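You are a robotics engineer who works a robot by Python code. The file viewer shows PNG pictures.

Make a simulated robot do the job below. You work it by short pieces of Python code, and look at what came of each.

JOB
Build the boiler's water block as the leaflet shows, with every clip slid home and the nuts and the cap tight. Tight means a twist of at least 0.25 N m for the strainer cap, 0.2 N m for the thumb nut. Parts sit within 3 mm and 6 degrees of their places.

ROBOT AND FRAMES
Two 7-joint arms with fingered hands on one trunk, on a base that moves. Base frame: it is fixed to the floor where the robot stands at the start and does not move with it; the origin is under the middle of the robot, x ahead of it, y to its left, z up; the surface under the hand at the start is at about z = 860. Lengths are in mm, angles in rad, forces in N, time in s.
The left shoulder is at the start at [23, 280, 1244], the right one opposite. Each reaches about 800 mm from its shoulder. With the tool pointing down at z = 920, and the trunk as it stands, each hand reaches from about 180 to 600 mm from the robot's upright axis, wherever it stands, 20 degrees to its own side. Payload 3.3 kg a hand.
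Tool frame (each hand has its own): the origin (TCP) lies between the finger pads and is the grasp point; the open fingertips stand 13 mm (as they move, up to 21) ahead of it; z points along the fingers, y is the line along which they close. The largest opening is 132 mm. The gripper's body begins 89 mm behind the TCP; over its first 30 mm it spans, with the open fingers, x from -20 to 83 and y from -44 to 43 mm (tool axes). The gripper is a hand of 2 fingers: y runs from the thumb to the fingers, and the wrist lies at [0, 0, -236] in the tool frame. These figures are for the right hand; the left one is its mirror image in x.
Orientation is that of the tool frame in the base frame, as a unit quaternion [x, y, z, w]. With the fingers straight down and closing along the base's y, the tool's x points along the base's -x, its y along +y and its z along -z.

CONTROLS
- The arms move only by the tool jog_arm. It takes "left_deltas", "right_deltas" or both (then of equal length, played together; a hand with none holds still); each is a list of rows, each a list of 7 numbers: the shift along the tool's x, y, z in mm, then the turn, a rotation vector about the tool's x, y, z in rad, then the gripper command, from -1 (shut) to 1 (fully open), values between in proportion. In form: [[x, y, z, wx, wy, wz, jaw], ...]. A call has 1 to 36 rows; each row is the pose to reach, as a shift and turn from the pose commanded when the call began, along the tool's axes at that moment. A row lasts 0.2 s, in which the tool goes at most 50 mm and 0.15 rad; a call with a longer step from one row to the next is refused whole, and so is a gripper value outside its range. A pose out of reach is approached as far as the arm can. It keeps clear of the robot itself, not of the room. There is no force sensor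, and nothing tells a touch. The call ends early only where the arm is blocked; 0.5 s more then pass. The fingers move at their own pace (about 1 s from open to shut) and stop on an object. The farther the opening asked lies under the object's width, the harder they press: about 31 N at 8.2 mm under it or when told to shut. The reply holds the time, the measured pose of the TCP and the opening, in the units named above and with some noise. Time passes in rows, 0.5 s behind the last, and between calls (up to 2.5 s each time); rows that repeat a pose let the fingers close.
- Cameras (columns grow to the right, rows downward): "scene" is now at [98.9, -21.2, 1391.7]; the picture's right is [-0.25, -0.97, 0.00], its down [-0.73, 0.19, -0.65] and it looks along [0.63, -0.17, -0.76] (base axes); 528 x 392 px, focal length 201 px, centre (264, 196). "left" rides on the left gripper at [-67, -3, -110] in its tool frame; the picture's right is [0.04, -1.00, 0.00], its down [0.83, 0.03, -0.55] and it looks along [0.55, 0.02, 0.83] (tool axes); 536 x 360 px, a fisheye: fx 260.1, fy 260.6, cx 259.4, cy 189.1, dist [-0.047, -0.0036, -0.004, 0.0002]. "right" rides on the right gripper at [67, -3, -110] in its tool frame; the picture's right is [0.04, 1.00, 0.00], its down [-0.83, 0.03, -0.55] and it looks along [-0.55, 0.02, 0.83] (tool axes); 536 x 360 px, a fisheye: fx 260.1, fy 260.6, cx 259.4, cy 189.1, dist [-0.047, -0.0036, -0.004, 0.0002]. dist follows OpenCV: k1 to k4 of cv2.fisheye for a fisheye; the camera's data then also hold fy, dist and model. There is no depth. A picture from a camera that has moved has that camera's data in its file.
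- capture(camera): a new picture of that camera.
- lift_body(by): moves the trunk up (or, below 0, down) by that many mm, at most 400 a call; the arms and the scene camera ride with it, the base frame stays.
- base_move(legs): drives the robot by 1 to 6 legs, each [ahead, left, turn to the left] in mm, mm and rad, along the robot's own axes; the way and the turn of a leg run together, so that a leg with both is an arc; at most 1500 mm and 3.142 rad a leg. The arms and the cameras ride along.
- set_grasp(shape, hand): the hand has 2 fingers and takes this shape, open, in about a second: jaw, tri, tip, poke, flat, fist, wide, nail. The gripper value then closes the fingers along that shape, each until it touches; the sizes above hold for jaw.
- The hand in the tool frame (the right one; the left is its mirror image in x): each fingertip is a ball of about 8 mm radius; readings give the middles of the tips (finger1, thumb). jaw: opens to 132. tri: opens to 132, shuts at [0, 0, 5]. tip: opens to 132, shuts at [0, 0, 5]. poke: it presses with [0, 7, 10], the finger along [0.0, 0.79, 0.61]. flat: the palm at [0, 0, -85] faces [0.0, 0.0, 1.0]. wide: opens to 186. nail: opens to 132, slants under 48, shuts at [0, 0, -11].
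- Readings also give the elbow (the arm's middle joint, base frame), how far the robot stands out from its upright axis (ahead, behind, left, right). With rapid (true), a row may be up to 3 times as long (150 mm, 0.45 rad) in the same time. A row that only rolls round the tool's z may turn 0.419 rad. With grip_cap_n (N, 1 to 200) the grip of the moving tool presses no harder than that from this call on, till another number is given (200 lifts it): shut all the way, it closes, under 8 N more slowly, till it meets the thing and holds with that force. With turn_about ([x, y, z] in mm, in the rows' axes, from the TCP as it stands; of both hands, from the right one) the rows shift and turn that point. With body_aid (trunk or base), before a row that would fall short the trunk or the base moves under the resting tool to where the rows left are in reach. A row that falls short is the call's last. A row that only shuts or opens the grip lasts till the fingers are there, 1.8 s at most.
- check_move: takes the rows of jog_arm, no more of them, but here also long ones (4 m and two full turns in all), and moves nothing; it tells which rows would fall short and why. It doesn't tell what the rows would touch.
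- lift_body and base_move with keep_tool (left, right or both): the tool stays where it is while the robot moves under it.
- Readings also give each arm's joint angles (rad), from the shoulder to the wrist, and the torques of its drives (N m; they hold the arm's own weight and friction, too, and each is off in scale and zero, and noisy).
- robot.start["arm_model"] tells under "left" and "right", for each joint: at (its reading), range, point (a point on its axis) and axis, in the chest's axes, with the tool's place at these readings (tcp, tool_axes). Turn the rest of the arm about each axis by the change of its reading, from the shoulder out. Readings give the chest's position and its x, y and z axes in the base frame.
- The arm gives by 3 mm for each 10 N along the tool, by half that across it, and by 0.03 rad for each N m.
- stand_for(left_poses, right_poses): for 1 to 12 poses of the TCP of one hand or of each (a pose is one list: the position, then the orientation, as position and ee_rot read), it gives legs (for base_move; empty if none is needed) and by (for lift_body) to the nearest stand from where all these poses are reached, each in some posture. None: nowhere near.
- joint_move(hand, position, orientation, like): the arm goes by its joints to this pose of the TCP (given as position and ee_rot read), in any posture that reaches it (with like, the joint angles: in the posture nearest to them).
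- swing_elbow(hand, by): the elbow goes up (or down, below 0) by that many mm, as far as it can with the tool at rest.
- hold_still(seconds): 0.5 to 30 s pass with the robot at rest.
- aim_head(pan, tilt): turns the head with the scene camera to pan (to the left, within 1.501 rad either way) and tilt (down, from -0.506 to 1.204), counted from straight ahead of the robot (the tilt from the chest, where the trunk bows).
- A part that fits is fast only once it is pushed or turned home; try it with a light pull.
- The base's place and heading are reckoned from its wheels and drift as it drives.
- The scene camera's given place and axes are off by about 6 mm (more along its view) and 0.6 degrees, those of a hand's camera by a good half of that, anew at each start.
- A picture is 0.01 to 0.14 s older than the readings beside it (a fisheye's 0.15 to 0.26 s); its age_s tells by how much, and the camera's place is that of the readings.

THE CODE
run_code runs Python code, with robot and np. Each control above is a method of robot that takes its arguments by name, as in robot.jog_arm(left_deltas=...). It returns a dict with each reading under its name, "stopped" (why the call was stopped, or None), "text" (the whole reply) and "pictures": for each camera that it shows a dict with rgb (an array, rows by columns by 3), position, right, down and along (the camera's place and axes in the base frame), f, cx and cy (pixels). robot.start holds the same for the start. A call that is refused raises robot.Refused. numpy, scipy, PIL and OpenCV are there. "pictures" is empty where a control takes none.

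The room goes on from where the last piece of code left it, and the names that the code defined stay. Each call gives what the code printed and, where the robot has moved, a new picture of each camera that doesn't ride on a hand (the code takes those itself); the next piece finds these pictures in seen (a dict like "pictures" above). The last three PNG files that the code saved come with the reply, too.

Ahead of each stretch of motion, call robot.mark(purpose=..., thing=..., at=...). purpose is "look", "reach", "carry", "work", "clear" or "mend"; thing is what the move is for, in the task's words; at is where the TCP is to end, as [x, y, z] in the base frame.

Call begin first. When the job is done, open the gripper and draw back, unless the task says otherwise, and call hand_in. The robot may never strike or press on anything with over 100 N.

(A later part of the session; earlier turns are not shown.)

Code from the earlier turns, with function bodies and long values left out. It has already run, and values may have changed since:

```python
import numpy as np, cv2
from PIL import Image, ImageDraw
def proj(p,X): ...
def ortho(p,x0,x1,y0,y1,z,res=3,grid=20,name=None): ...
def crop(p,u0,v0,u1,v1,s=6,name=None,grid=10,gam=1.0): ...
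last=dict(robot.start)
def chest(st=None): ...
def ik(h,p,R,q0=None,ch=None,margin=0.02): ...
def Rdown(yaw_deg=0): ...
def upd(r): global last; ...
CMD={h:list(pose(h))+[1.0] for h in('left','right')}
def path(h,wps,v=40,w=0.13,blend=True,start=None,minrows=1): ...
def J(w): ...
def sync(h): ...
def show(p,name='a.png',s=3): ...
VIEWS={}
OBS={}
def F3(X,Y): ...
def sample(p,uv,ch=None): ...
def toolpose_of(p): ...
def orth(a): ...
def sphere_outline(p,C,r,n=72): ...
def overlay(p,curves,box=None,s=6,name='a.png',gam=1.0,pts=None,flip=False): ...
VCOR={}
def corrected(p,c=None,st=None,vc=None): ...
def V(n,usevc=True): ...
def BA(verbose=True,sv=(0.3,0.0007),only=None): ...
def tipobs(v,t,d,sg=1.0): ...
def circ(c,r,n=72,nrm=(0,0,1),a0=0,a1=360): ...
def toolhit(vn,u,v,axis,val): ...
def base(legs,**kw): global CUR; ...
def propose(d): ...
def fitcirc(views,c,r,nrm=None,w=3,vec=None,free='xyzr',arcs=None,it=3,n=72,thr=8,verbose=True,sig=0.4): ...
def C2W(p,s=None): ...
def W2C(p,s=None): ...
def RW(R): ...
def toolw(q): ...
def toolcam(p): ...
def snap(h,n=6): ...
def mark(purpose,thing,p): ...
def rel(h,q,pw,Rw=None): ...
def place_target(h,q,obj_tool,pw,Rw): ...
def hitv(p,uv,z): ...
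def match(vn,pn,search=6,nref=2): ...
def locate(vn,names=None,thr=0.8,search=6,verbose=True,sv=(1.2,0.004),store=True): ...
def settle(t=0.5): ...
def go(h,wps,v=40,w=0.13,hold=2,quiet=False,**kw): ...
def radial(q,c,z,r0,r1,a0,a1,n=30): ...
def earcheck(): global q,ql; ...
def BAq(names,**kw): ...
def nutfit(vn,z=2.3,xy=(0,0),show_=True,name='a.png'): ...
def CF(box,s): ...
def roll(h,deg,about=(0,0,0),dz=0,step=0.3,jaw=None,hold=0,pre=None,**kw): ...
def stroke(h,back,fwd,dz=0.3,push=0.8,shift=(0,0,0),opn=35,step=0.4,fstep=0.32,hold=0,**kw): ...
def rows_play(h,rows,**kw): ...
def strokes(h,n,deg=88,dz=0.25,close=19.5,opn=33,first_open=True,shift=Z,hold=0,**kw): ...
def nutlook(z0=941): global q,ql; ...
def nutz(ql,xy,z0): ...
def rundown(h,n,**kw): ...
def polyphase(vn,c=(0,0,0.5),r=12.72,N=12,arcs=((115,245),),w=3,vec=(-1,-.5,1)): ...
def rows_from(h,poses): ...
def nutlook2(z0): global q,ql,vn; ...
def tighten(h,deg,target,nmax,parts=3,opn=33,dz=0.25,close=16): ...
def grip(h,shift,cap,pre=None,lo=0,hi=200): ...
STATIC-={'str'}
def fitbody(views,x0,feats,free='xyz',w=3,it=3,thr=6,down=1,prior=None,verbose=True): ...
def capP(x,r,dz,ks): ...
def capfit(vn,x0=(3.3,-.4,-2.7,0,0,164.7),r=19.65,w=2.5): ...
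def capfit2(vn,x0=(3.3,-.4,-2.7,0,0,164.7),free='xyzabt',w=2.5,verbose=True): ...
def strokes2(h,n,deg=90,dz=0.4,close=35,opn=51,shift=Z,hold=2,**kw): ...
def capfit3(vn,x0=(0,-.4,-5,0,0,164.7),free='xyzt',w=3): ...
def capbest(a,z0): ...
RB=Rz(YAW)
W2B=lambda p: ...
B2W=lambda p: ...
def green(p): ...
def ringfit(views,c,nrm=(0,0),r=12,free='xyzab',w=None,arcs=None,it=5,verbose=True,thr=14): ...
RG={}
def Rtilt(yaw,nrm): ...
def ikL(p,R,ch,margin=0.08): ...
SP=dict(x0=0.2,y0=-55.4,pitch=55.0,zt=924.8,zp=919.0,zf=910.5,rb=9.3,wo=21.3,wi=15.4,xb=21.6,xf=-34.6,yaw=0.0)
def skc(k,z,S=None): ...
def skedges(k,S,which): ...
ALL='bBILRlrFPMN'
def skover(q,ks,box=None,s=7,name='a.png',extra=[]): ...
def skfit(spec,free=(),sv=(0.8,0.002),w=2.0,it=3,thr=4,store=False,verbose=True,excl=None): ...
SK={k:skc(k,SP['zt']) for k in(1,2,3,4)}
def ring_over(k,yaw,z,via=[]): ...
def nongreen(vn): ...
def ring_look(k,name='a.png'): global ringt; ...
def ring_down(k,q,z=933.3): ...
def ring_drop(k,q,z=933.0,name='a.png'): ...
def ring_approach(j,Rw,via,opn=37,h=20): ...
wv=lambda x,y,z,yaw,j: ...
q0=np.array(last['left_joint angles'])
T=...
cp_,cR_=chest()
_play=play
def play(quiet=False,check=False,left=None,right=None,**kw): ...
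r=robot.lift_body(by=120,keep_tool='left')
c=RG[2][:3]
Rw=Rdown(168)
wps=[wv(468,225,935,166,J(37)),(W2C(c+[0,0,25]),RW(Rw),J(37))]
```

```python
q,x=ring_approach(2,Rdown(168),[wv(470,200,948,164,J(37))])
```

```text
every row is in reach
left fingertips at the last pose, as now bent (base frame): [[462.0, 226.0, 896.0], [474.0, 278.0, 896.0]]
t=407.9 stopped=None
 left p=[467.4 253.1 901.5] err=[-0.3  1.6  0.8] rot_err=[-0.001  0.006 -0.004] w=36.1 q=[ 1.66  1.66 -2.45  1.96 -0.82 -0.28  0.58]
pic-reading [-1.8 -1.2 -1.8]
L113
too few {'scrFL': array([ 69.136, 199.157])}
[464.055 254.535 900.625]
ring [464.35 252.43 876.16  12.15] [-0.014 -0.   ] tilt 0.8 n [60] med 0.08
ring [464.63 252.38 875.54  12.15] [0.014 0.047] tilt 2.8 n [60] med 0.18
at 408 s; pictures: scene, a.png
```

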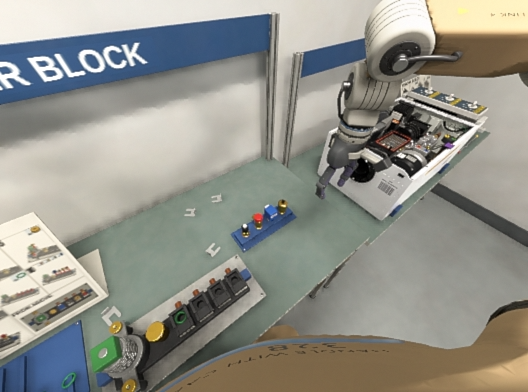

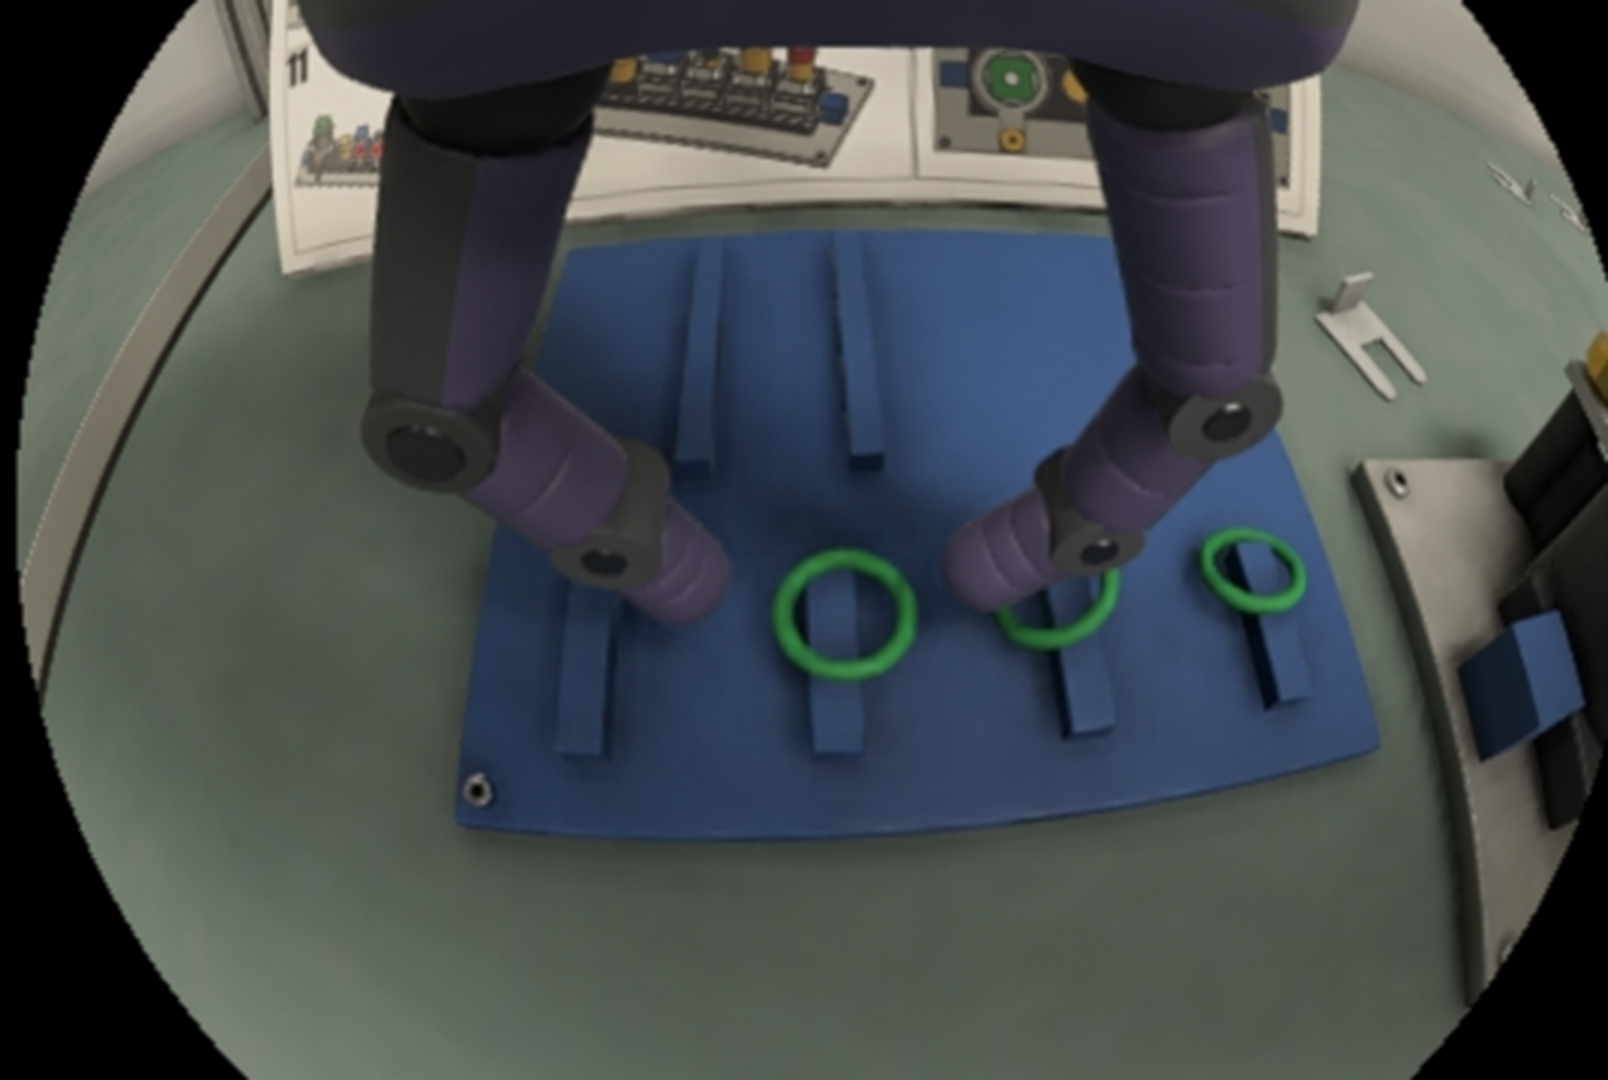

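```python
for n,c in dict(trayNL=(478,791),scrFL=(1399,482)).items(): OBS[('L113',n)]=F3(*c)
q=locate('L113',names=['trayNL','scrFL']);print(toolw(q)[0])
RG[2]=ringfit([V('L113'),V('L112'),V('L80')],RG[2][:3],RG[2][4:],free='xyzab',r=12.15)
RG[3]=ringfit([V('L112'),V('L80'),V('L102')],RG[3][:3],RG[3][4:],free='xyzab',r=12.15)
RG[4]=ringfit([V('L113'),V('L112'),V('L80'),V('L102')],RG[4][:3],RG[4][4:],free='xyzab',r=12.15)
im=ortho(V('L112'),410,500,130,330,873,res=7,grid=10,name='a.png')
```

```text
L113 corr [ 0.7  0.9 -0.2] [ 1.5 -0.8  4.9] scrFL:0.1 trayNL:0.0
[464.877 255.906 900.468]
ring [465.6  253.9  875.31  12.15] [-0.019  0.022] tilt 1.7 n [60, 60, 60] med 0.25
ring [460.06 210.59 874.24  12.15] [0.317 0.501] tilt 30.6 n [60, 60, 60] med 0.13
ring [451.01 159.27 872.73  12.15] [ 0.367 -0.01 ] tilt 20.2 n [60, 60, 60, 59] med 0.27
at 408 s; pictures: a.png
```

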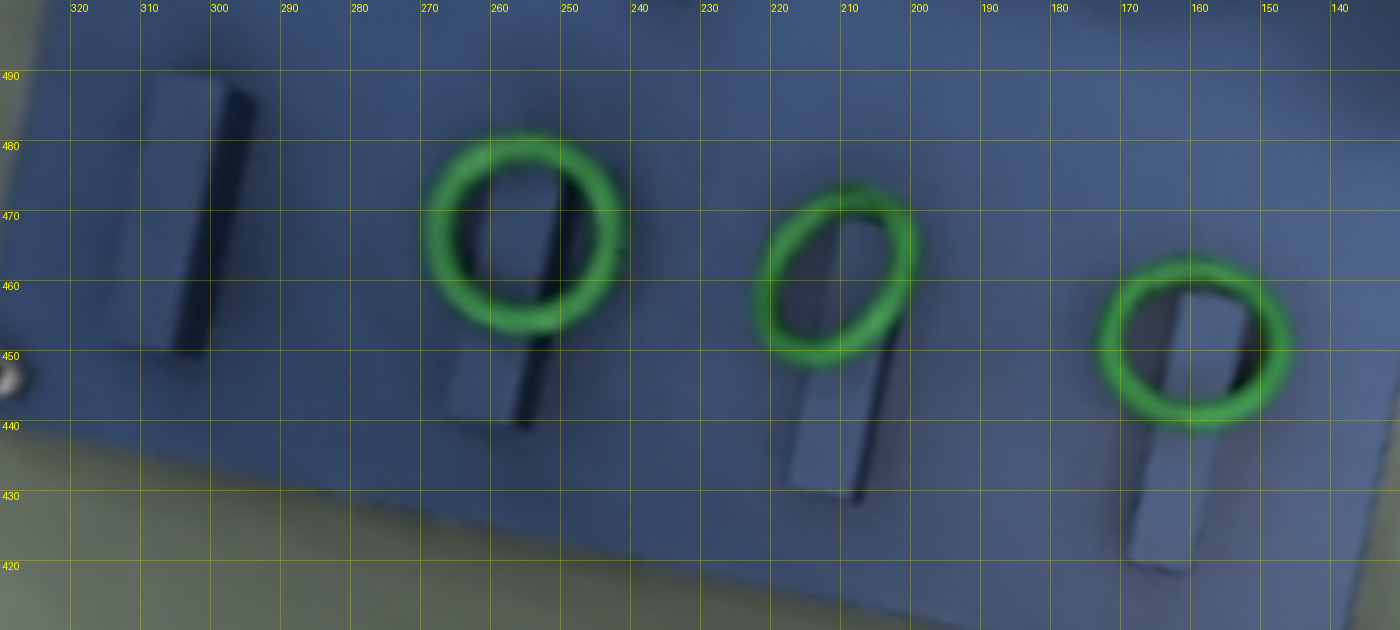

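```python
RIB={2:(459.8,257.3),3:(449.3,208.5),4:(438.8,160.3)}
def fing(pw,Rw,w):
    P=[];r=[]
    for s in(1,-1):
        for t in np.linspace(0,1,5): P.append(pw+Rw@[0,s*(w/2+8.3+15*t),5.2-18*t]);r.append(8.3+1.5*t)
    return np.array(P),np.array(r)
def clear(pw,Rw,w,others):
    P,r=fing(pw,Rw,w);out={}
    d=[]
    for k,c in RIB.items():
        L=(P-np.r_[c,869])@RB;e=np.maximum(np.abs(L)-[20,4.8,4],0);d.append((np.linalg.norm(e,axis=1)-r).min())
    out['rib']=round(min(d),1);out['tray']=round((P[:,2]-r).min()-865,1)
    for k in others:
        C=circ(RG[k][:3],12.15,60,(RG[k][4],RG[k][5],1));out[k]=round((np.linalg.norm(P[:,None]-C,axis=2)-r[:,None]-2).min(),1)
    return out
for yaw in(128,133,138,143,148,168,188,193,198,203,208):
    Rw=Rdown(yaw);pw=RG[2][:3]-Rw[:,2]*5.2;print(yaw,clear(pw,Rw,35,[3]),clear(pw,Rw,25,[3]))
for k,ys in((3,(47,57,67,77)),(4,(160,170,180,190))):
  for yaw in ys:
    for f in(0,1):
        Rw=Rtilt(yaw,RG[k][4:]*f);pw=RG[k][:3]-Rw[:,2]*5.2;print(k,yaw,f,clear(pw,Rw,35,[4] if k==3 else []),clear(pw,Rw,25,[]))
```

```text
128 {'rib': np.float64(5.1), 'tray': np.float64(2.0), 3: np.float64(9.5)} {'rib': np.float64(1.1), 'tray': np.float64(2.0), 3: np.float64(10.8)}
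133 {'rib': np.float64(6.2), 'tray': np.float64(2.0), 3: np.float64(7.3)} {'rib': np.float64(2.1), 'tray': np.float64(2.0), 3: np.float64(8.9)}
138 {'rib': np.float64(7.3), 'tray': np.float64(2.0), 3: np.float64(5.1)} {'rib': np.float64(3.1), 'tray': np.float64(2.0), 3: np.float64(7.2)}
143 {'rib': np.float64(8.0), 'tray': np.float64(2.0), 3: np.float64(3.1)} {'rib': np.float64(3.9), 'tray': np.float64(2.0), 3: np.float64(5.8)}
148 {'rib': np.float64(7.2), 'tray': np.float64(2.0), 3: np.float64(1.5)} {'rib': np.float64(4.6), 'tray': np.float64(2.0), 3: np.float64(4.6)}
168 {'rib': np.float64(5.9), 'tray': np.float64(2.0), 3: np.float64(-0.8)} {'rib': np.float64(5.8), 'tray': np.float64(2.0), 3: np.float64(2.9)}
188 {'rib': np.float64(7.3), 'tray': np.float64(2.0), 3: np.float64(1.7)} {'rib': np.float64(4.5), 'tray': np.float64(2.0), 3: np.float64(5.1)}
193 {'rib': np.float64(8.1), 'tray': np.float64(2.0), 3: np.float64(2.9)} {'rib': np.float64(3.8), 'tray': np.float64(2.0), 3: np.float64(6.0)}
198 {'rib': np.float64(7.3), 'tray': np.float64(2.0), 3: np.float64(4.3)} {'rib': np.float64(3.0), 'tray': np.float64(2.0), 3: np.float64(7.2)}
203 {'rib': np.float64(6.1), 'tray': np.float64(2.0), 3: np.float64(6.0)} {'rib': np.float64(2.1), 'tray': np.float64(2.0), 3: np.float64(8.5)}
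208 {'rib': np.float64(4.7), 'tray': np.float64(2.0), 3: np.float64(7.8)} {'rib': np.float64(1.0), 'tray': np.float64(2.0), 3: np.float64(9.9)}
3 47 0 {'rib': np.float64(4.5), 'tray': np.float64(0.9), 4: np.float64(21.9)} {'rib': np.float64(-0.1), 'tray': np.float64(0.9)}
3 47 1 {'rib': np.float64(3.8), 'tray': np.float64(-1.5), 4: np.float64(22.9)} {'rib': np.float64(0.5), 'tray': np.float64(-1.0)}
3 57 0 {'rib': np.float64(0.5), 'tray': np.float64(0.9), 4: np.float64(26.3)} {'rib': np.float64(-1.3), 'tray': np.float64(0.9)}
3 57 1 {'rib': np.float64(0.4), 'tray': np.float64(0.8), 4: np.float64(26.4)} {'rib': np.float64(-1.3), 'tray': np.float64(0.8)}
3 67 0 {'rib': np.float64(-3.8), 'tray': np.float64(0.9), 4: np.float64(30.7)} {'rib': np.float64(-4.7), 'tray': np.float64(0.9)}
3 67 1 {'rib': np.float64(-2.3), 'tray': np.float64(-1.2), 4: np.float64(30.0)} {'rib': np.float64(-3.4), 'tray': np.float64(-0.8)}
3 77 0 {'rib': np.float64(-7.1), 'tray': np.float64(0.9), 4: np.float64(34.9)} {'rib': np.float64(-7.1), 'tray': np.float64(0.9)}
3 77 1 {'rib': np.float64(-2.6), 'tray': np.float64(-3.4), 4: np.float64(33.5)} {'rib': np.float64(-3.5), 'tray': np.float64(-2.6)}
4 160 0 {'rib': np.float64(4.2), 'tray': np.float64(-0.6)} {'rib': np.float64(5.9), 'tray': np.float64(-0.6)}
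4 160 1 {'rib': np.float64(0.7), 'tray': np.float64(-3.4)} {'rib': np.float64(4.3), 'tray': np.float64(-2.8)}
4 170 0 {'rib': np.float64(4.0), 'tray': np.float64(-0.6)} {'rib': np.float64(6.1), 'tray': np.float64(-0.6)}
4 170 1 {'rib': np.float64(2.2), 'tray': np.float64(-1.9)} {'rib': np.float64(5.4), 'tray': np.float64(-1.6)}
4 180 0 {'rib': np.float64(4.5), 'tray': np.float64(-0.6)} {'rib': np.float64(5.7), 'tray': np.float64(-0.6)}
4 180 1 {'rib': np.float64(3.9), 'tray': np.float64(-0.8)} {'rib': np.float64(5.7), 'tray': np.float64(-0.8)}
4 190 0 {'rib': np.float64(5.9), 'tray': np.float64(-0.6)} {'rib': np.float64(4.6), 'tray': np.float64(-0.6)}
4 190 1 {'rib': np.float64(6.5), 'tray': np.float64(-2.4)} {'rib': np.float64(4.7), 'tray': np.float64(-2.0)}
at 408 s; pictures: none, as the robot has not moved
```

```python
def ring_lower(j,q,Rw,dz=0,opn=35,pre=12):
    pw=RG[j][:3]-Rw[:,2]*5.0+[0,0,dz]
    p,R=rel('left',q,pw,Rw)
    go('left',[(p-R[:,2]*pre,R,J(opn)),(p,R,J(opn))],v=9,hold=2)
    a=snap('left');qt=toolcam(VIEWS[a]);tp,tR=toolw(V(a));n=tR.T@np.r_[RG[j][4:],1]
    x=ringfit([qt],tR.T@(RG[j][:3]-tp),n[:2]/n[2],free='xyzab',r=12.2,arcs=[[(-75,75),(105,255)]]);print(tp,last['left_fingertips'])
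    overlay(qt,[proj(qt,circ(x[:3],12.1,40,(x[4],x[5],1)))],box=(180,110,340,220),s=8,name='a.png',flip=True);return x
x=ring_lower(2,V('L113'),Rdown(138),pre=16)
```

```text
t=410.0 stopped=None
 left p=[468.7 249.9 882.2] err=[0.2 0.5 1.6] rot_err=[-0.007  0.005  0.   ] w=34.2 q=[ 1.52  1.57 -2.45  1.92 -0.66 -0.27  0.07]
pic-reading [-0.8 -0.2 -1.6]
L114
ring [-1.64 -0.43  6.16 12.2 ] [ 0.009 -0.014] tilt 0.9 n [50] med 0.06
[465.87  251.878 881.42 ] [[0.3, 24.6, 5.7], [0.3, -25.1, 4.9]]
at 410 s; pictures: scene, a.png
```

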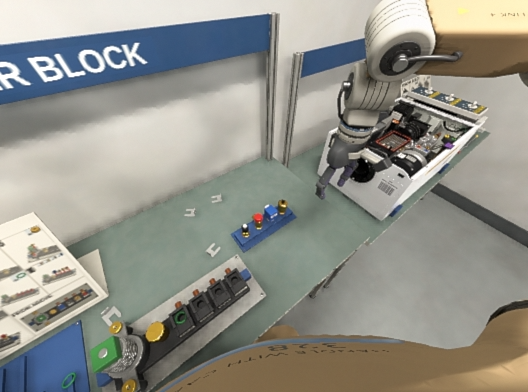

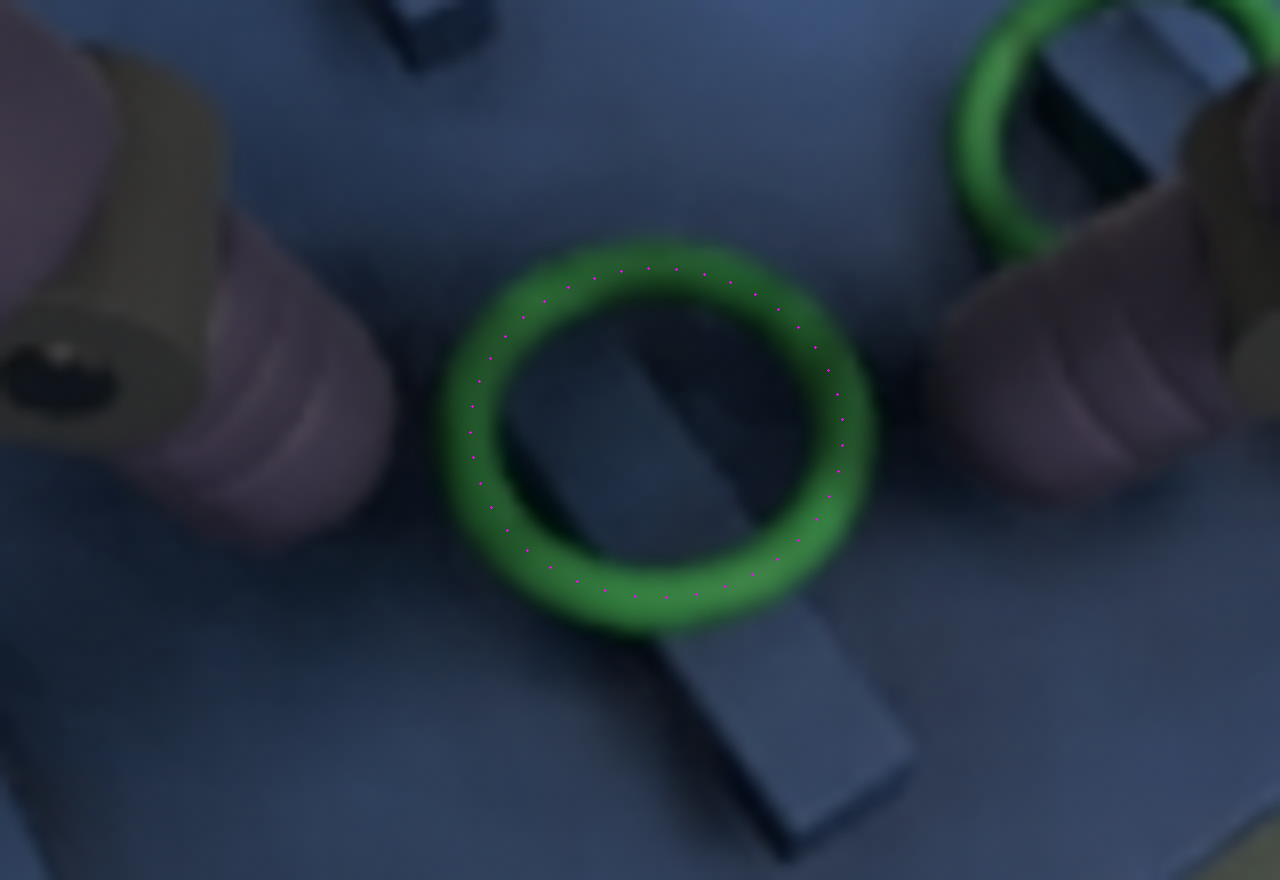

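```python
pg=grip('left',[-1.5,0.2,1.0],3,lo=20,hi=31)
a=snap('left');qt=toolcam(VIEWS[a]);x=ringfit([qt],[0,0,5],free='xyzab',r=12.1,arcs=[[(-75,75),(105,255)]]);ringt=x[:3]
assert abs(x[0])<3 and np.hypot(x[4],x[5])<0.2
mark('carry','green O-ring',W2C(np.r_[SK[2][:2],939]))
def ring_over(k,yaw,z,via=[]):
    Rw=Rdown(yaw);pw=np.r_[SK[k][:2],z]-Rw@ringt
    wps=via+[(W2C(pw+[8,8,15]),RW(Rw),-1),(W2C(pw),RW(Rw),-1)]
    play(left=path('left',wps),check=True)
    go('left',wps,hold=3)
    return ring_look(k)
q=ring_over(2,145,944,via=[(pg+[0,0,22],None,-1),wv(472,190,945,140,-1),wv(475,60,975,143,-1),wv(420,-65,972,145,-1)])
```

```text
t=411.1 stopped=None
 left p=[468.5 249.  881.1] err=[ 1.3 -1.3  1.5] rot_err=[-0.006  0.002  0.   ] w=25.0 q=[ 1.52  1.57 -2.45  1.92 -0.65 -0.27  0.07]
[[0.6, 20.5, 4.4], [-0.3, -21.2, 4.7]]
pic-reading [-1.1  0.4 -0.4]
L115
ring [-0.08  0.35  5.43 12.1 ] [ 0.031 -0.019] tilt 2.1 n [50] med 0.08
every row is in reach
left fingertips at the last pose, as now bent (base frame): [[326.0, -162.0, 946.0], [350.0, -129.0, 946.0]]
t=415.6 stopped=None
 left p=[ 338.  -145.4  952. ] err=[0.1 0.7 2.6] rot_err=[-0.003  0.003 -0.004] w=23.2 q=[ 1.5   0.14 -1.97  1.96 -1.22 -0.22  1.78]
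pic-reading [-0.1 -1.4 -1.4]
L116
{}
L116 [ 0.5  0.4 -0.7] [2.8 0.2 0.6] n 123
med px 0.26
ring [ 0.11  0.4   4.9  12.1 ] [0.029 0.006] tilt 1.7 n [50] med 0.11
ring - socket (block axes) [ 0.52  0.65 21.9 ]
at 416 s; pictures: scene, a.png
```

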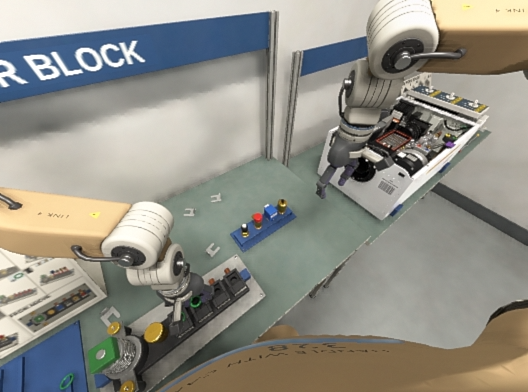

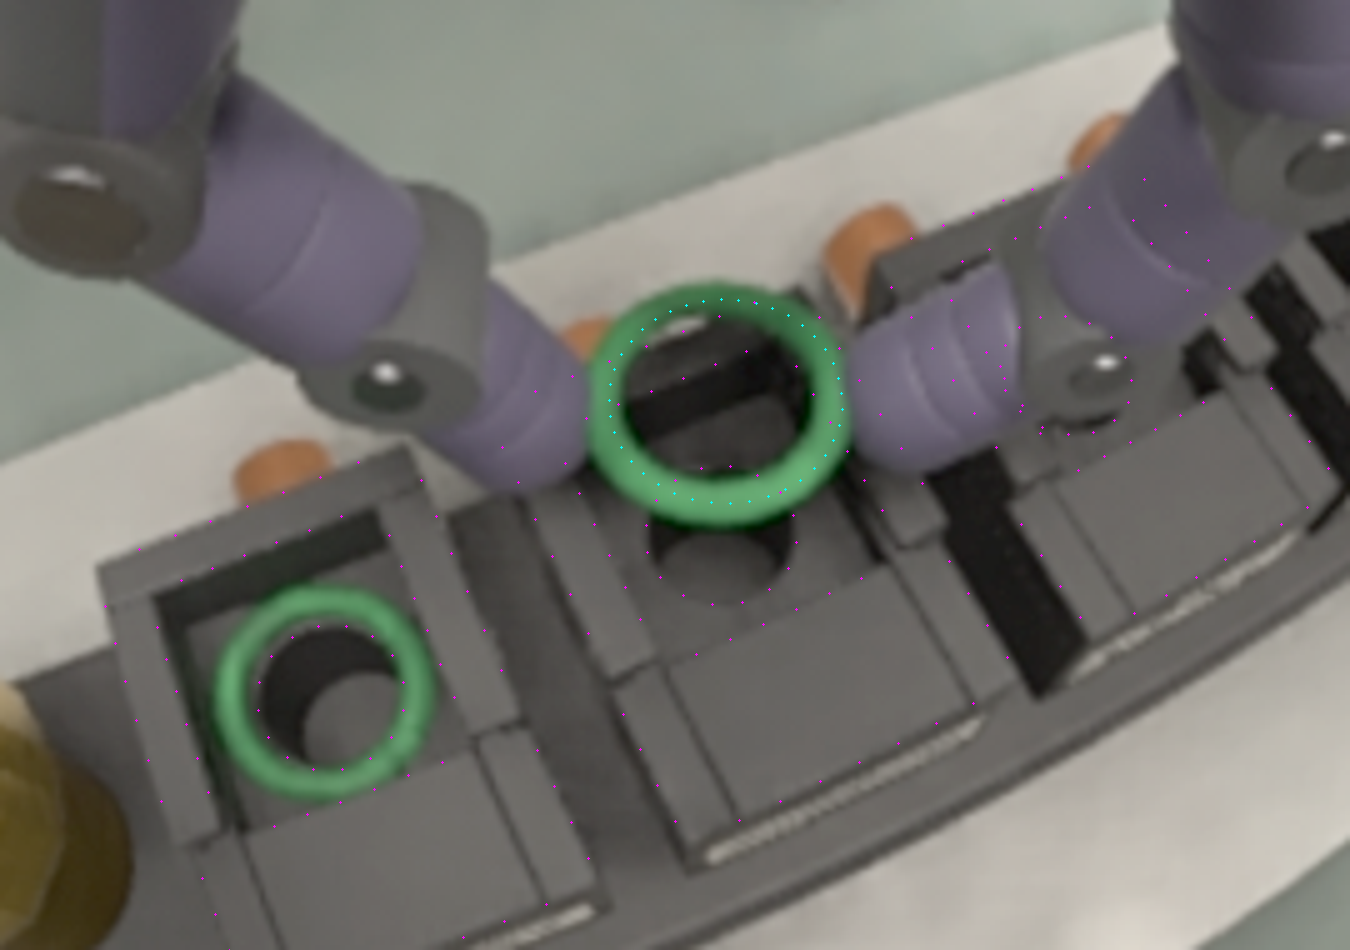

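```python
def ring_put(k,q):
    q=ring_down(k,q);tp,tR=toolw(q);e=tp+tR@ringt-SK[k]
    assert np.hypot(*e[:2])<2.5 and 7<e[2]<13
    if np.hypot(*e[:2])<0.9 and e[2]<11.3:
        p,R,_=CMD['left'];play(left=[[p,R,J(34)]]*3)
        a=snap('left');q=locate(a,verbose=False)
        skfit({a:[(j,ALL) for j in(k-1,k,k+1) if 1<=j<=4]},sv=(1.5,0.003),w=3,it=4,store=True,excl=nongreen(a),verbose=False);q=V(a)
        x=ringfit([q],np.r_[SK[k][:2],911.8],free='xyzab',r=12.1);print('ring - socket',((x[:3]-SK[k])@RB).round(2))
        overlay(q,[proj(q,circ(x[:3],12.1,40,(x[4],x[5],1)))],box=(170,80,350,220),s=7,name='b.png',flip=True,gam=0.7)
        return q
    return ring_drop(k,q,name='b.png')
q=ring_put(2,q)
```

```text
t=417.0 stopped=None
 left p=[ 336.4 -146.6  940.7] err=[-0.9 -0.   3.5] rot_err=[-0.005  0.004 -0.006] w=24.0 q=[ 1.47  0.13 -1.98  1.93 -1.2  -0.25  1.76]
pic-reading [ 0.8  0.2 -1.2]
L117
too few {'scrNR': array([ 75.453, 142.192])}
{}
L117 [ 0.   0.6 -0.9] [ 2.6 -0.1  3.2] n 122
med px 0.28
ring [-0.05  0.95  4.   12.1 ] [ 0.02  -0.033] tilt 2.2 n [50] med 0.15
ring - socket (block axes) [-1.23 -0.23 11.48]
t=419.1 stopped=None
 left p=[ 339.  -147.7  939.4] err=[ 0.5 -1.1  4.3] rot_err=[-0.006  0.002 -0.006] w=35.8 q=[ 1.47  0.13 -1.98  1.93 -1.2  -0.25  1.74]
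pic-reading [-1.1  0.2 -0.3]
L118
too few {'scrNR': array([ 73.679, 140.856])}
ring [ 335.98 -147.7   922.12   12.1 ] [-0.398  1.618] tilt 59.0 n [60] med 0.14
ring - socket [ 0.32 -3.11 -1.53]
at 419 s; pictures: scene, a.png, b.png
```

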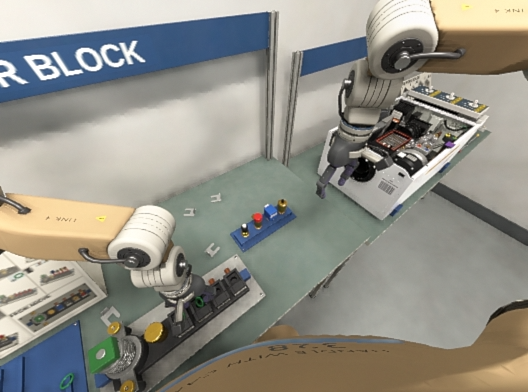

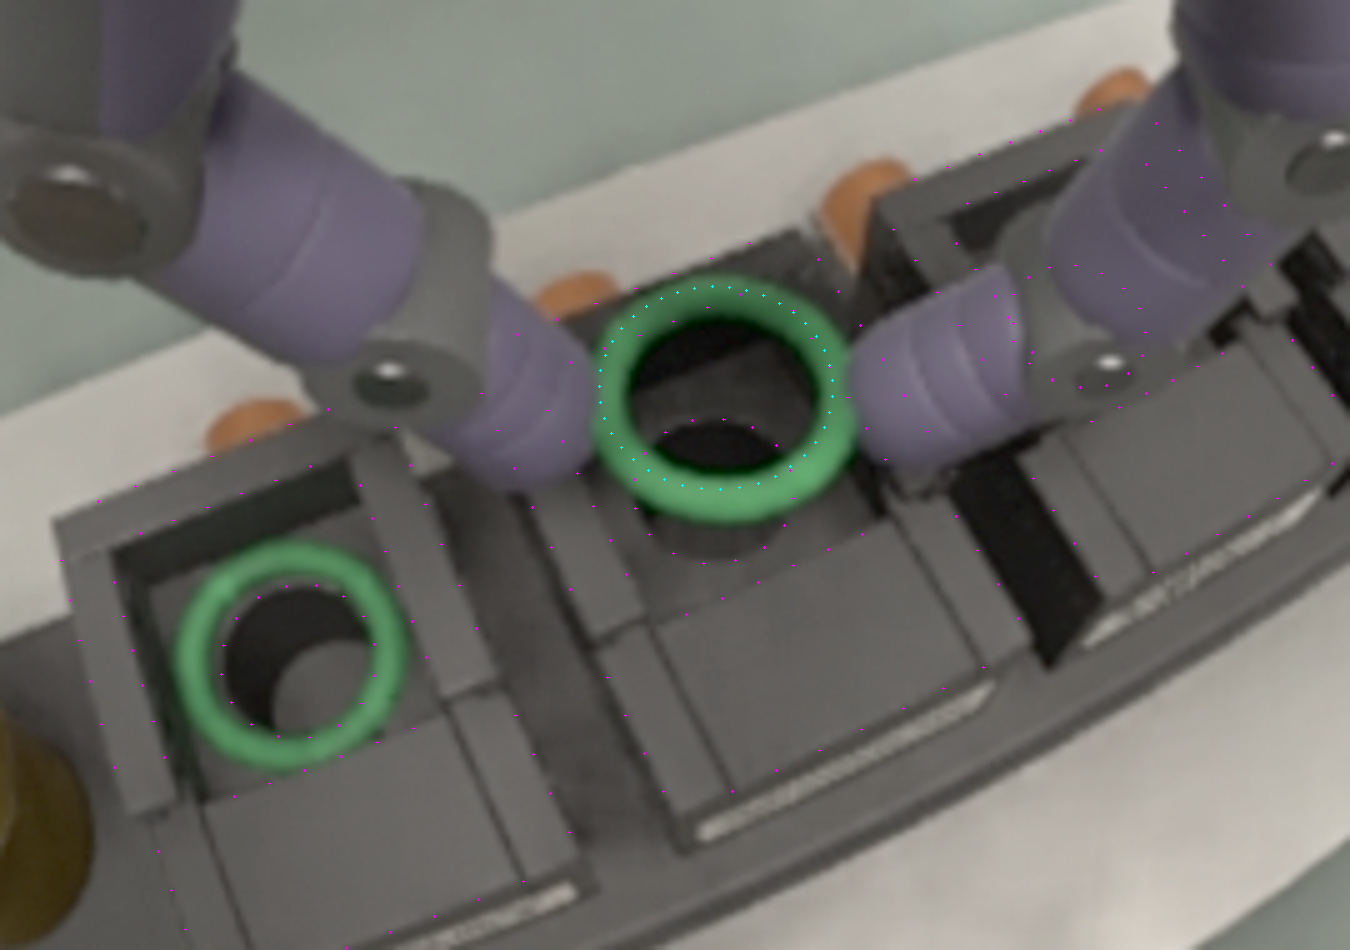

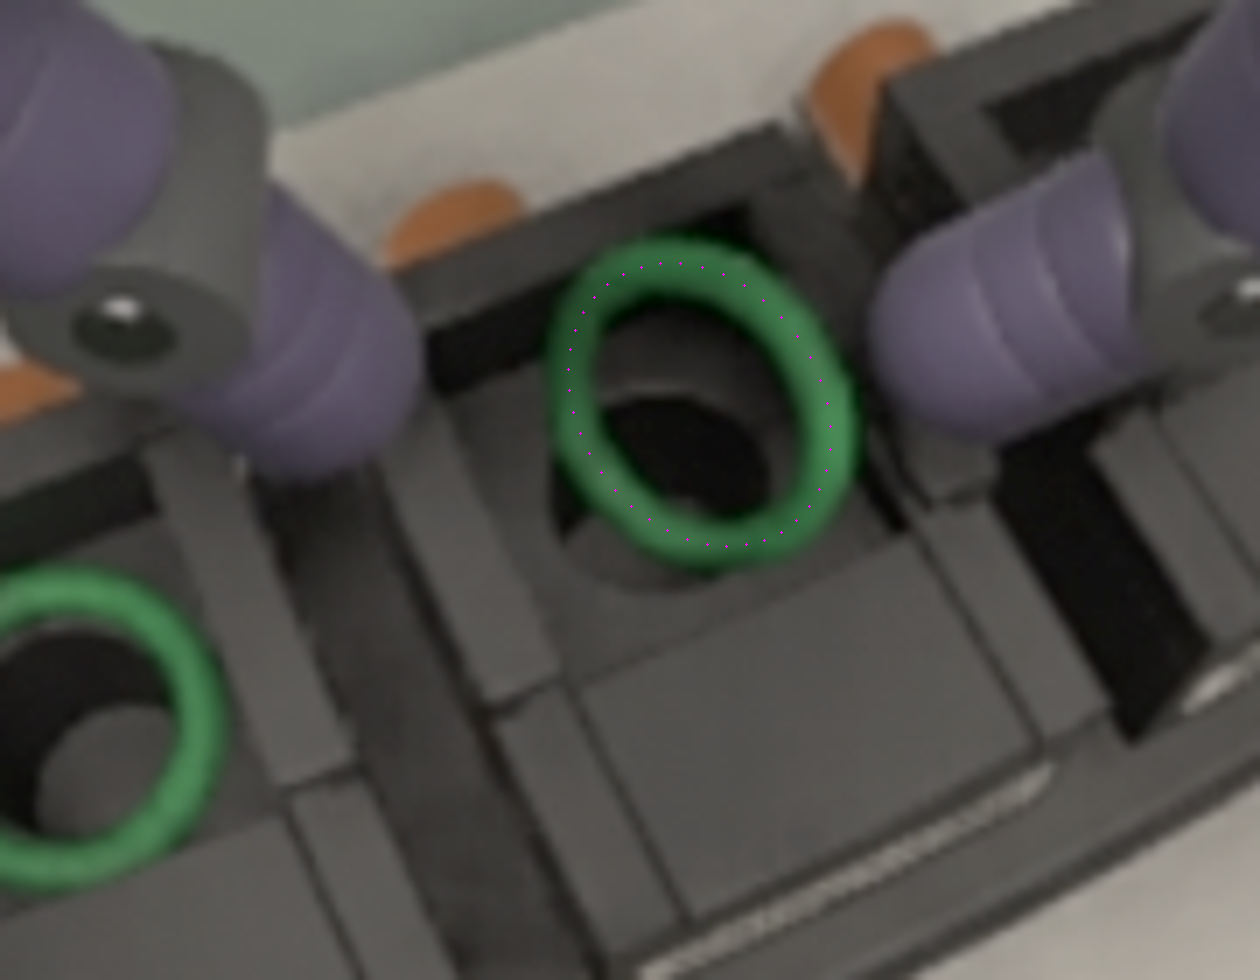

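```python
a=snap('left');VCOR[a]=VCOR['L118'].copy();k=2
skfit({a:[(j,ALL) for j in(k-1,k,k+1) if 1<=j<=4]},sv=(1.5,0.003),w=3,it=4,store=True,excl=nongreen(a),verbose=False);q=V(a)
x=ringfit([q],np.r_[SK[k][:2],915],free='xyzab',r=12.1,it=8);print('ring - socket',((x[:3]-SK[k])@RB).round(2))
overlay(q,[proj(q,circ(x[:3],12.1,40,(x[4],x[5],1)))],box=(170,80,350,220),s=7,name='c.png',flip=True,gam=0.7);print(VIEWS[a].get('age_s'))
```

```text
pic-reading [-1.1  0.2 -0.3]
L119
ring [ 335.86 -148.59  922.5    12.1 ] [-0.379 -0.399] tilt 28.8 n [60] med 0.13
ring - socket [ 0.39 -4.   -1.15]
0.196
at 419 s; pictures: c.png
```

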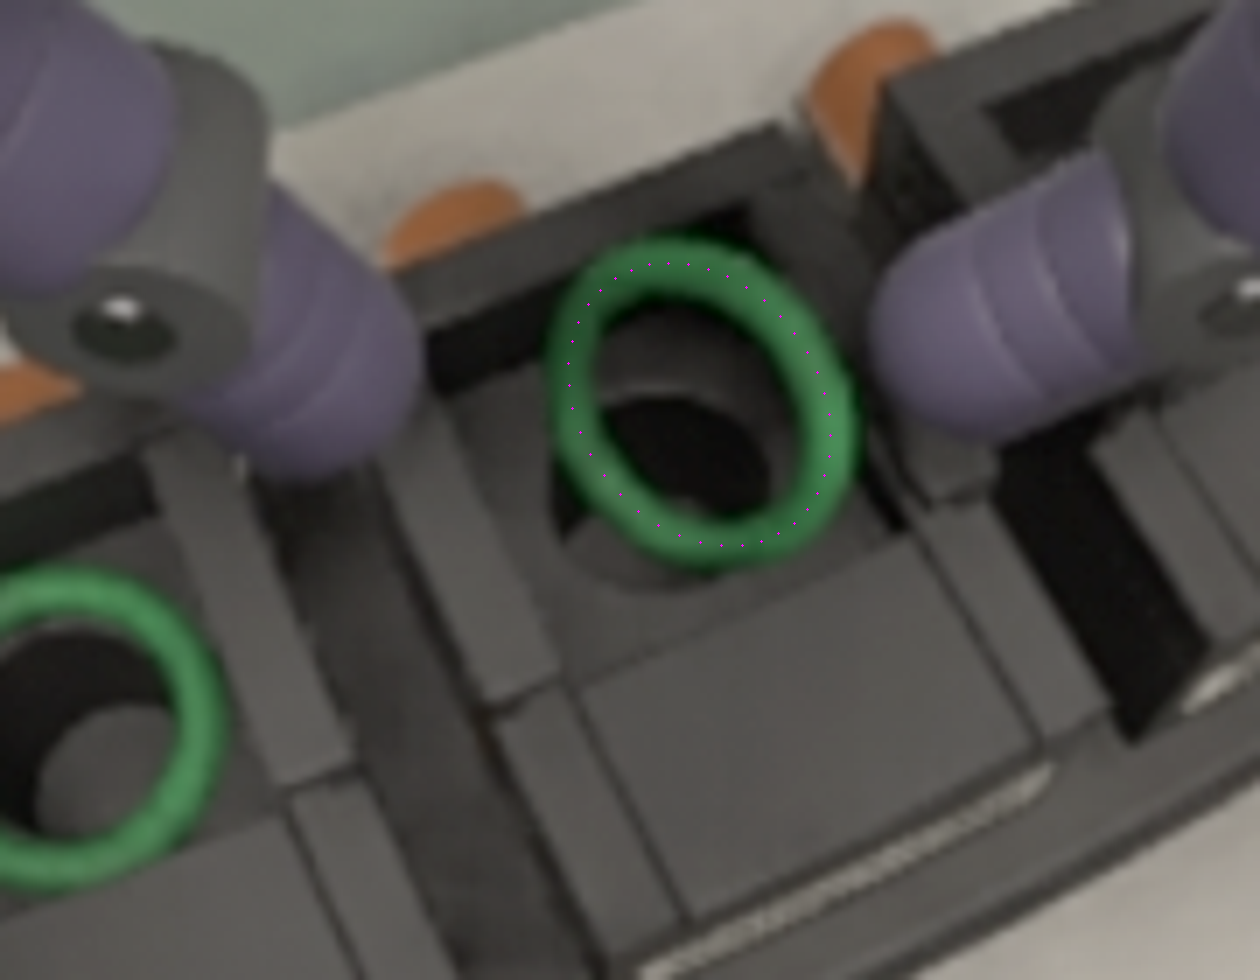

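```python
settle(0.5)
a=snap('left');VCOR[a]=VCOR['L118'].copy();k=2
skfit({a:[(j,ALL) for j in(k-1,k,k+1) if 1<=j<=4]},sv=(1.5,0.003),w=3,it=4,store=True,excl=nongreen(a),verbose=False);q=V(a)
x=ringfit([q],np.r_[SK[k][:2],915],free='xyzab',r=12.1,it=8);print('ring - socket',((x[:3]-SK[k])@RB).round(2))
overlay(q,[proj(q,circ(x[:3],12.1,40,(x[4],x[5],1)))],box=(170,80,350,220),s=7,name='a.png',flip=True,gam=0.7)
s=snap('scene');u=proj(V(s),SK[2]).round().astype(int);crop(V(s),u[0]-35,u[1]-30,u[0]+35,u[1]+30,s=14,grid=0,gam=0.6).save('b.png')
b=snap('right');u=proj(V(b),SK[2]).round().astype(int);print(u);crop(V(b),u[0]-40,u[1]-35,min(536,u[0]+40),u[1]+35,s=12,grid=0,gam=0.6).rotate(180).save('c.png')
```

```text
pic-reading [-1.1  0.2 -0.2]
L120
ring [ 335.99 -148.77  922.04   12.1 ] [-0.379 -0.39 ] tilt 28.5 n [60] med 0.15
ring - socket [ 0.56 -4.15 -1.61]
S121
pic-reading [ 0.1 -0.4 -0.3]
R122
[469 146]
at 420 s; pictures: scene, a.png, b.png, c.png
```

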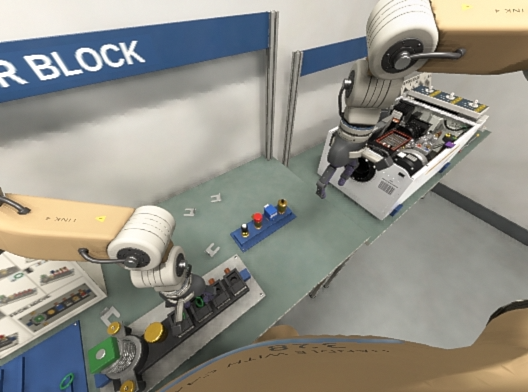

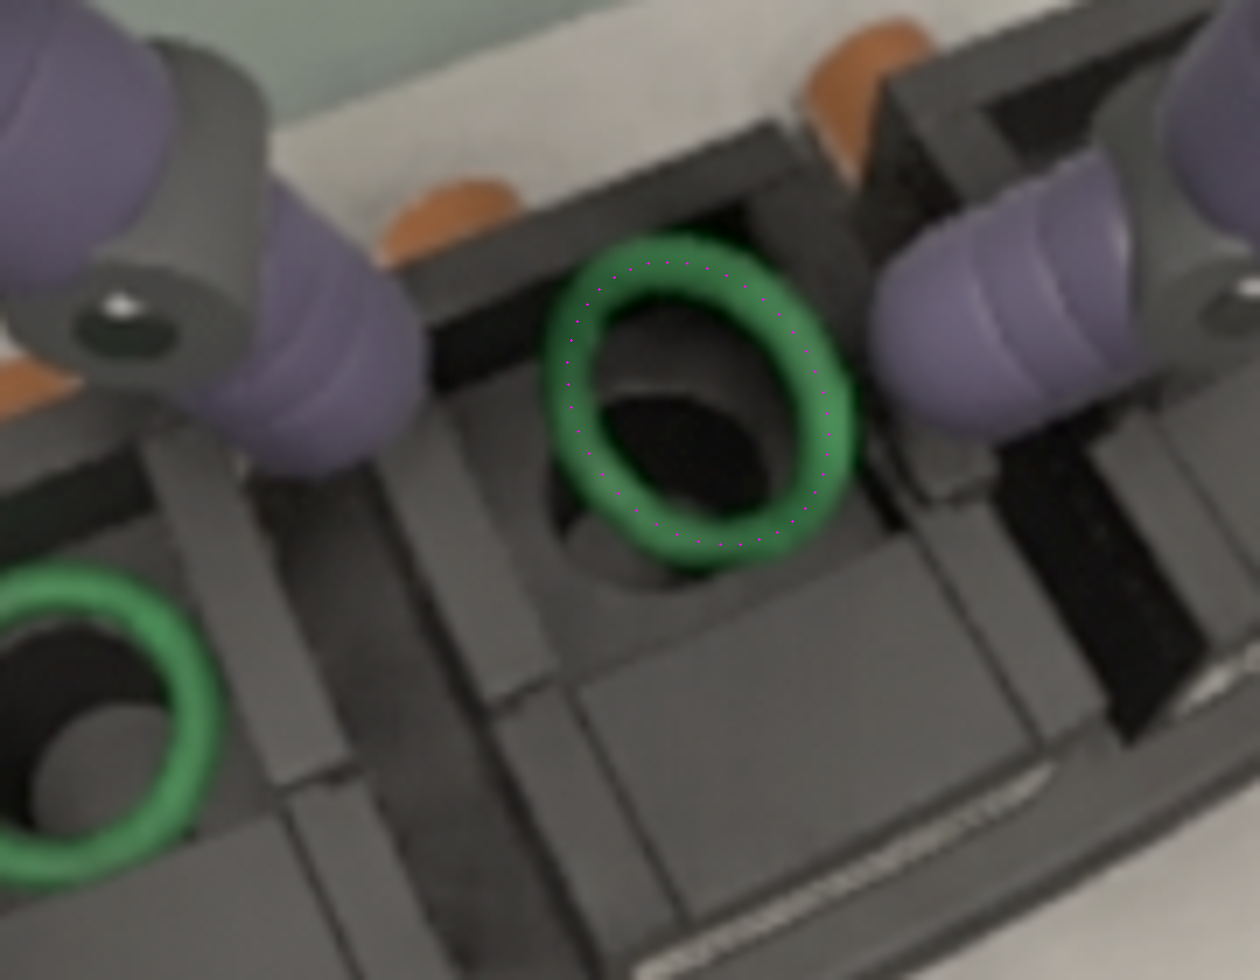

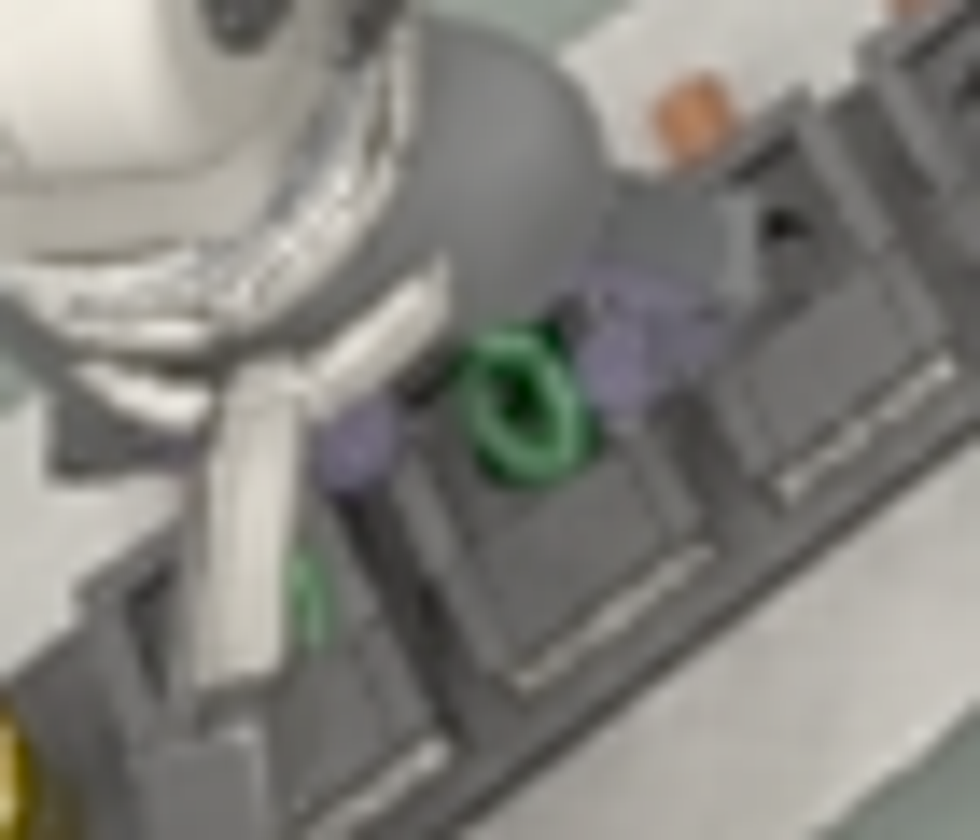

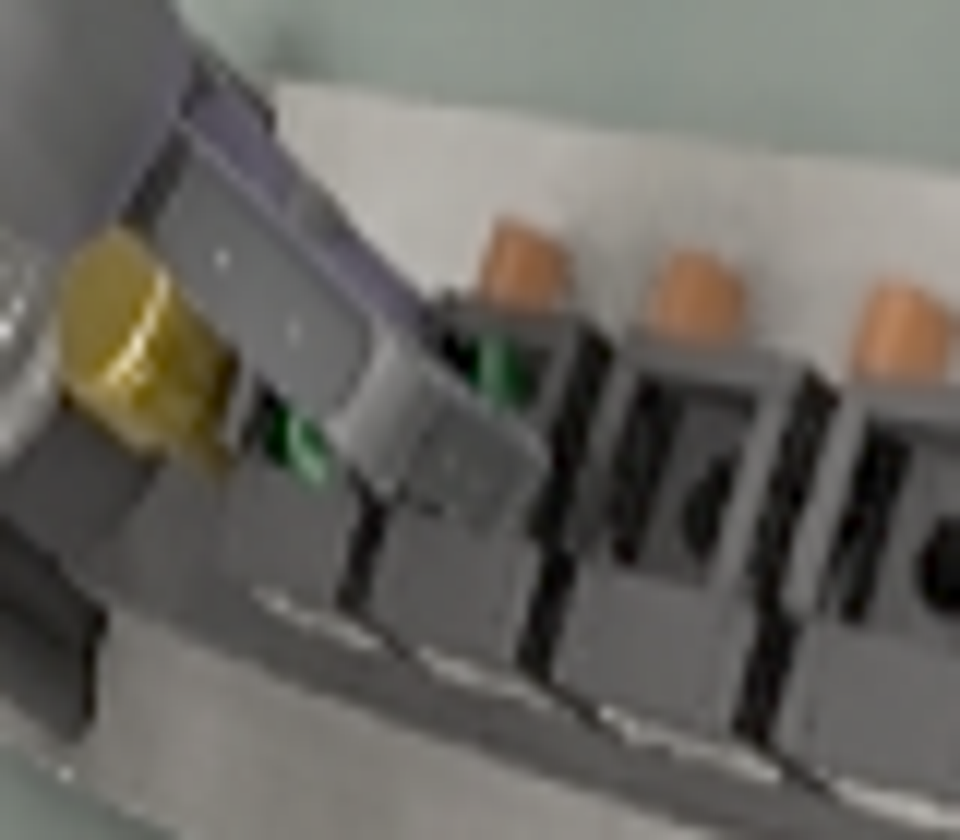

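```python
qs=locate('S121');qr=locate('R122')
skfit({'R122':[(3,'BLRFMN'),(4,'BLRFMN')]},sv=(1.5,0.003),w=2,it=3,store=True);qr=V('R122')
for init in(([336,-147.7,922],(-0.4,1.6)),([336,-148.7,922],(-0.38,-0.39))):
    x=ringfit([V('L120'),qs],*init,free='xyzab',r=12.15,it=8,thr=10);print(((x[:3]-SK[2])@RB).round(1))
    x1=ringfit([V('L120')],*init,free='xyzab',r=12.15,it=8);print(((x1[:3]-SK[2])@RB).round(1))
    ims=[]
    for q,s in((qs,16),(qr,16)):
        u=proj(q,SK[2]).round().astype(int)
        ims.append(overlay(q,[proj(q,circ(x1[:3],12.1,40,(x1[4],x1[5],1))),proj(q,skedges(2,SP,ALL)[0])],box=(u[0]-22,u[1]-22,u[0]+22,u[1]+22),s=s,name=None,gam=0.6))
    m=Image.new('RGB',(1408,704));m.paste(ims[0],(0,0));m.paste(ims[1],(704,0));m.save('a.png' if init[1][1]>0 else 'b.png')
for v in('L116','L117','L120'):
    x=ringfit([V(v)],np.r_[SK[1][:2],911.8],free='xyzab',r=12.15,arcs=[[(-100,100)]] if v=='L120' else None);print(((x[:3]-SK[1])@RB).round(1))
```

```text
S121 corr [0.1 0.1 0.1] [ 0.8 -0.9  0.5] scrFR:0.1 scrNR:0.1
R122 corr [0.8 0.5 0.2] [ 0.2 -1.5  1.4] rackFL:0.2 scrFR:0.1 scrNR:0.2 trayFR:0.2
{}
R122 [  6.8   1.  -16.3] [21.5 -1.8  1.9] n 67
med px 0.14
ring [ 336.87 -148.57  919.76   12.15] [-0.386  1.568] tilt 58.2 n [60, 60] med 0.33
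[ 1.4 -3.8 -3.9]
ring [ 336.31 -148.04  921.18   12.15] [-0.399  1.617] tilt 59.0 n [60] med 0.13
[ 0.7 -3.4 -2.5]
ring [ 336.15 -148.91  921.64   12.15] [-0.379 -0.395] tilt 28.7 n [60, 60] med 0.48
[ 0.7 -4.3 -2. ]
ring [ 336.2  -148.96  921.5    12.15] [-0.379 -0.39 ] tilt 28.5 n [60] med 0.16
[ 0.8 -4.3 -2.1]
ring [347.58 -91.35 913.31  12.15] [ 0.003 -0.007] tilt 0.4 n [60] med 0.09
[ -0.2   0.2 -10.3]
ring [347.47 -91.34 913.28  12.15] [ 0.002 -0.   ] tilt 0.1 n [60] med 0.06
[ -0.3   0.2 -10.4]
ring [347.22 -91.25 913.67  12.15] [-0.025  0.018] tilt 1.8 n [33] med 0.04
[ -0.6   0.2 -10. ]
at 420 s; pictures: a.png, b.png
```

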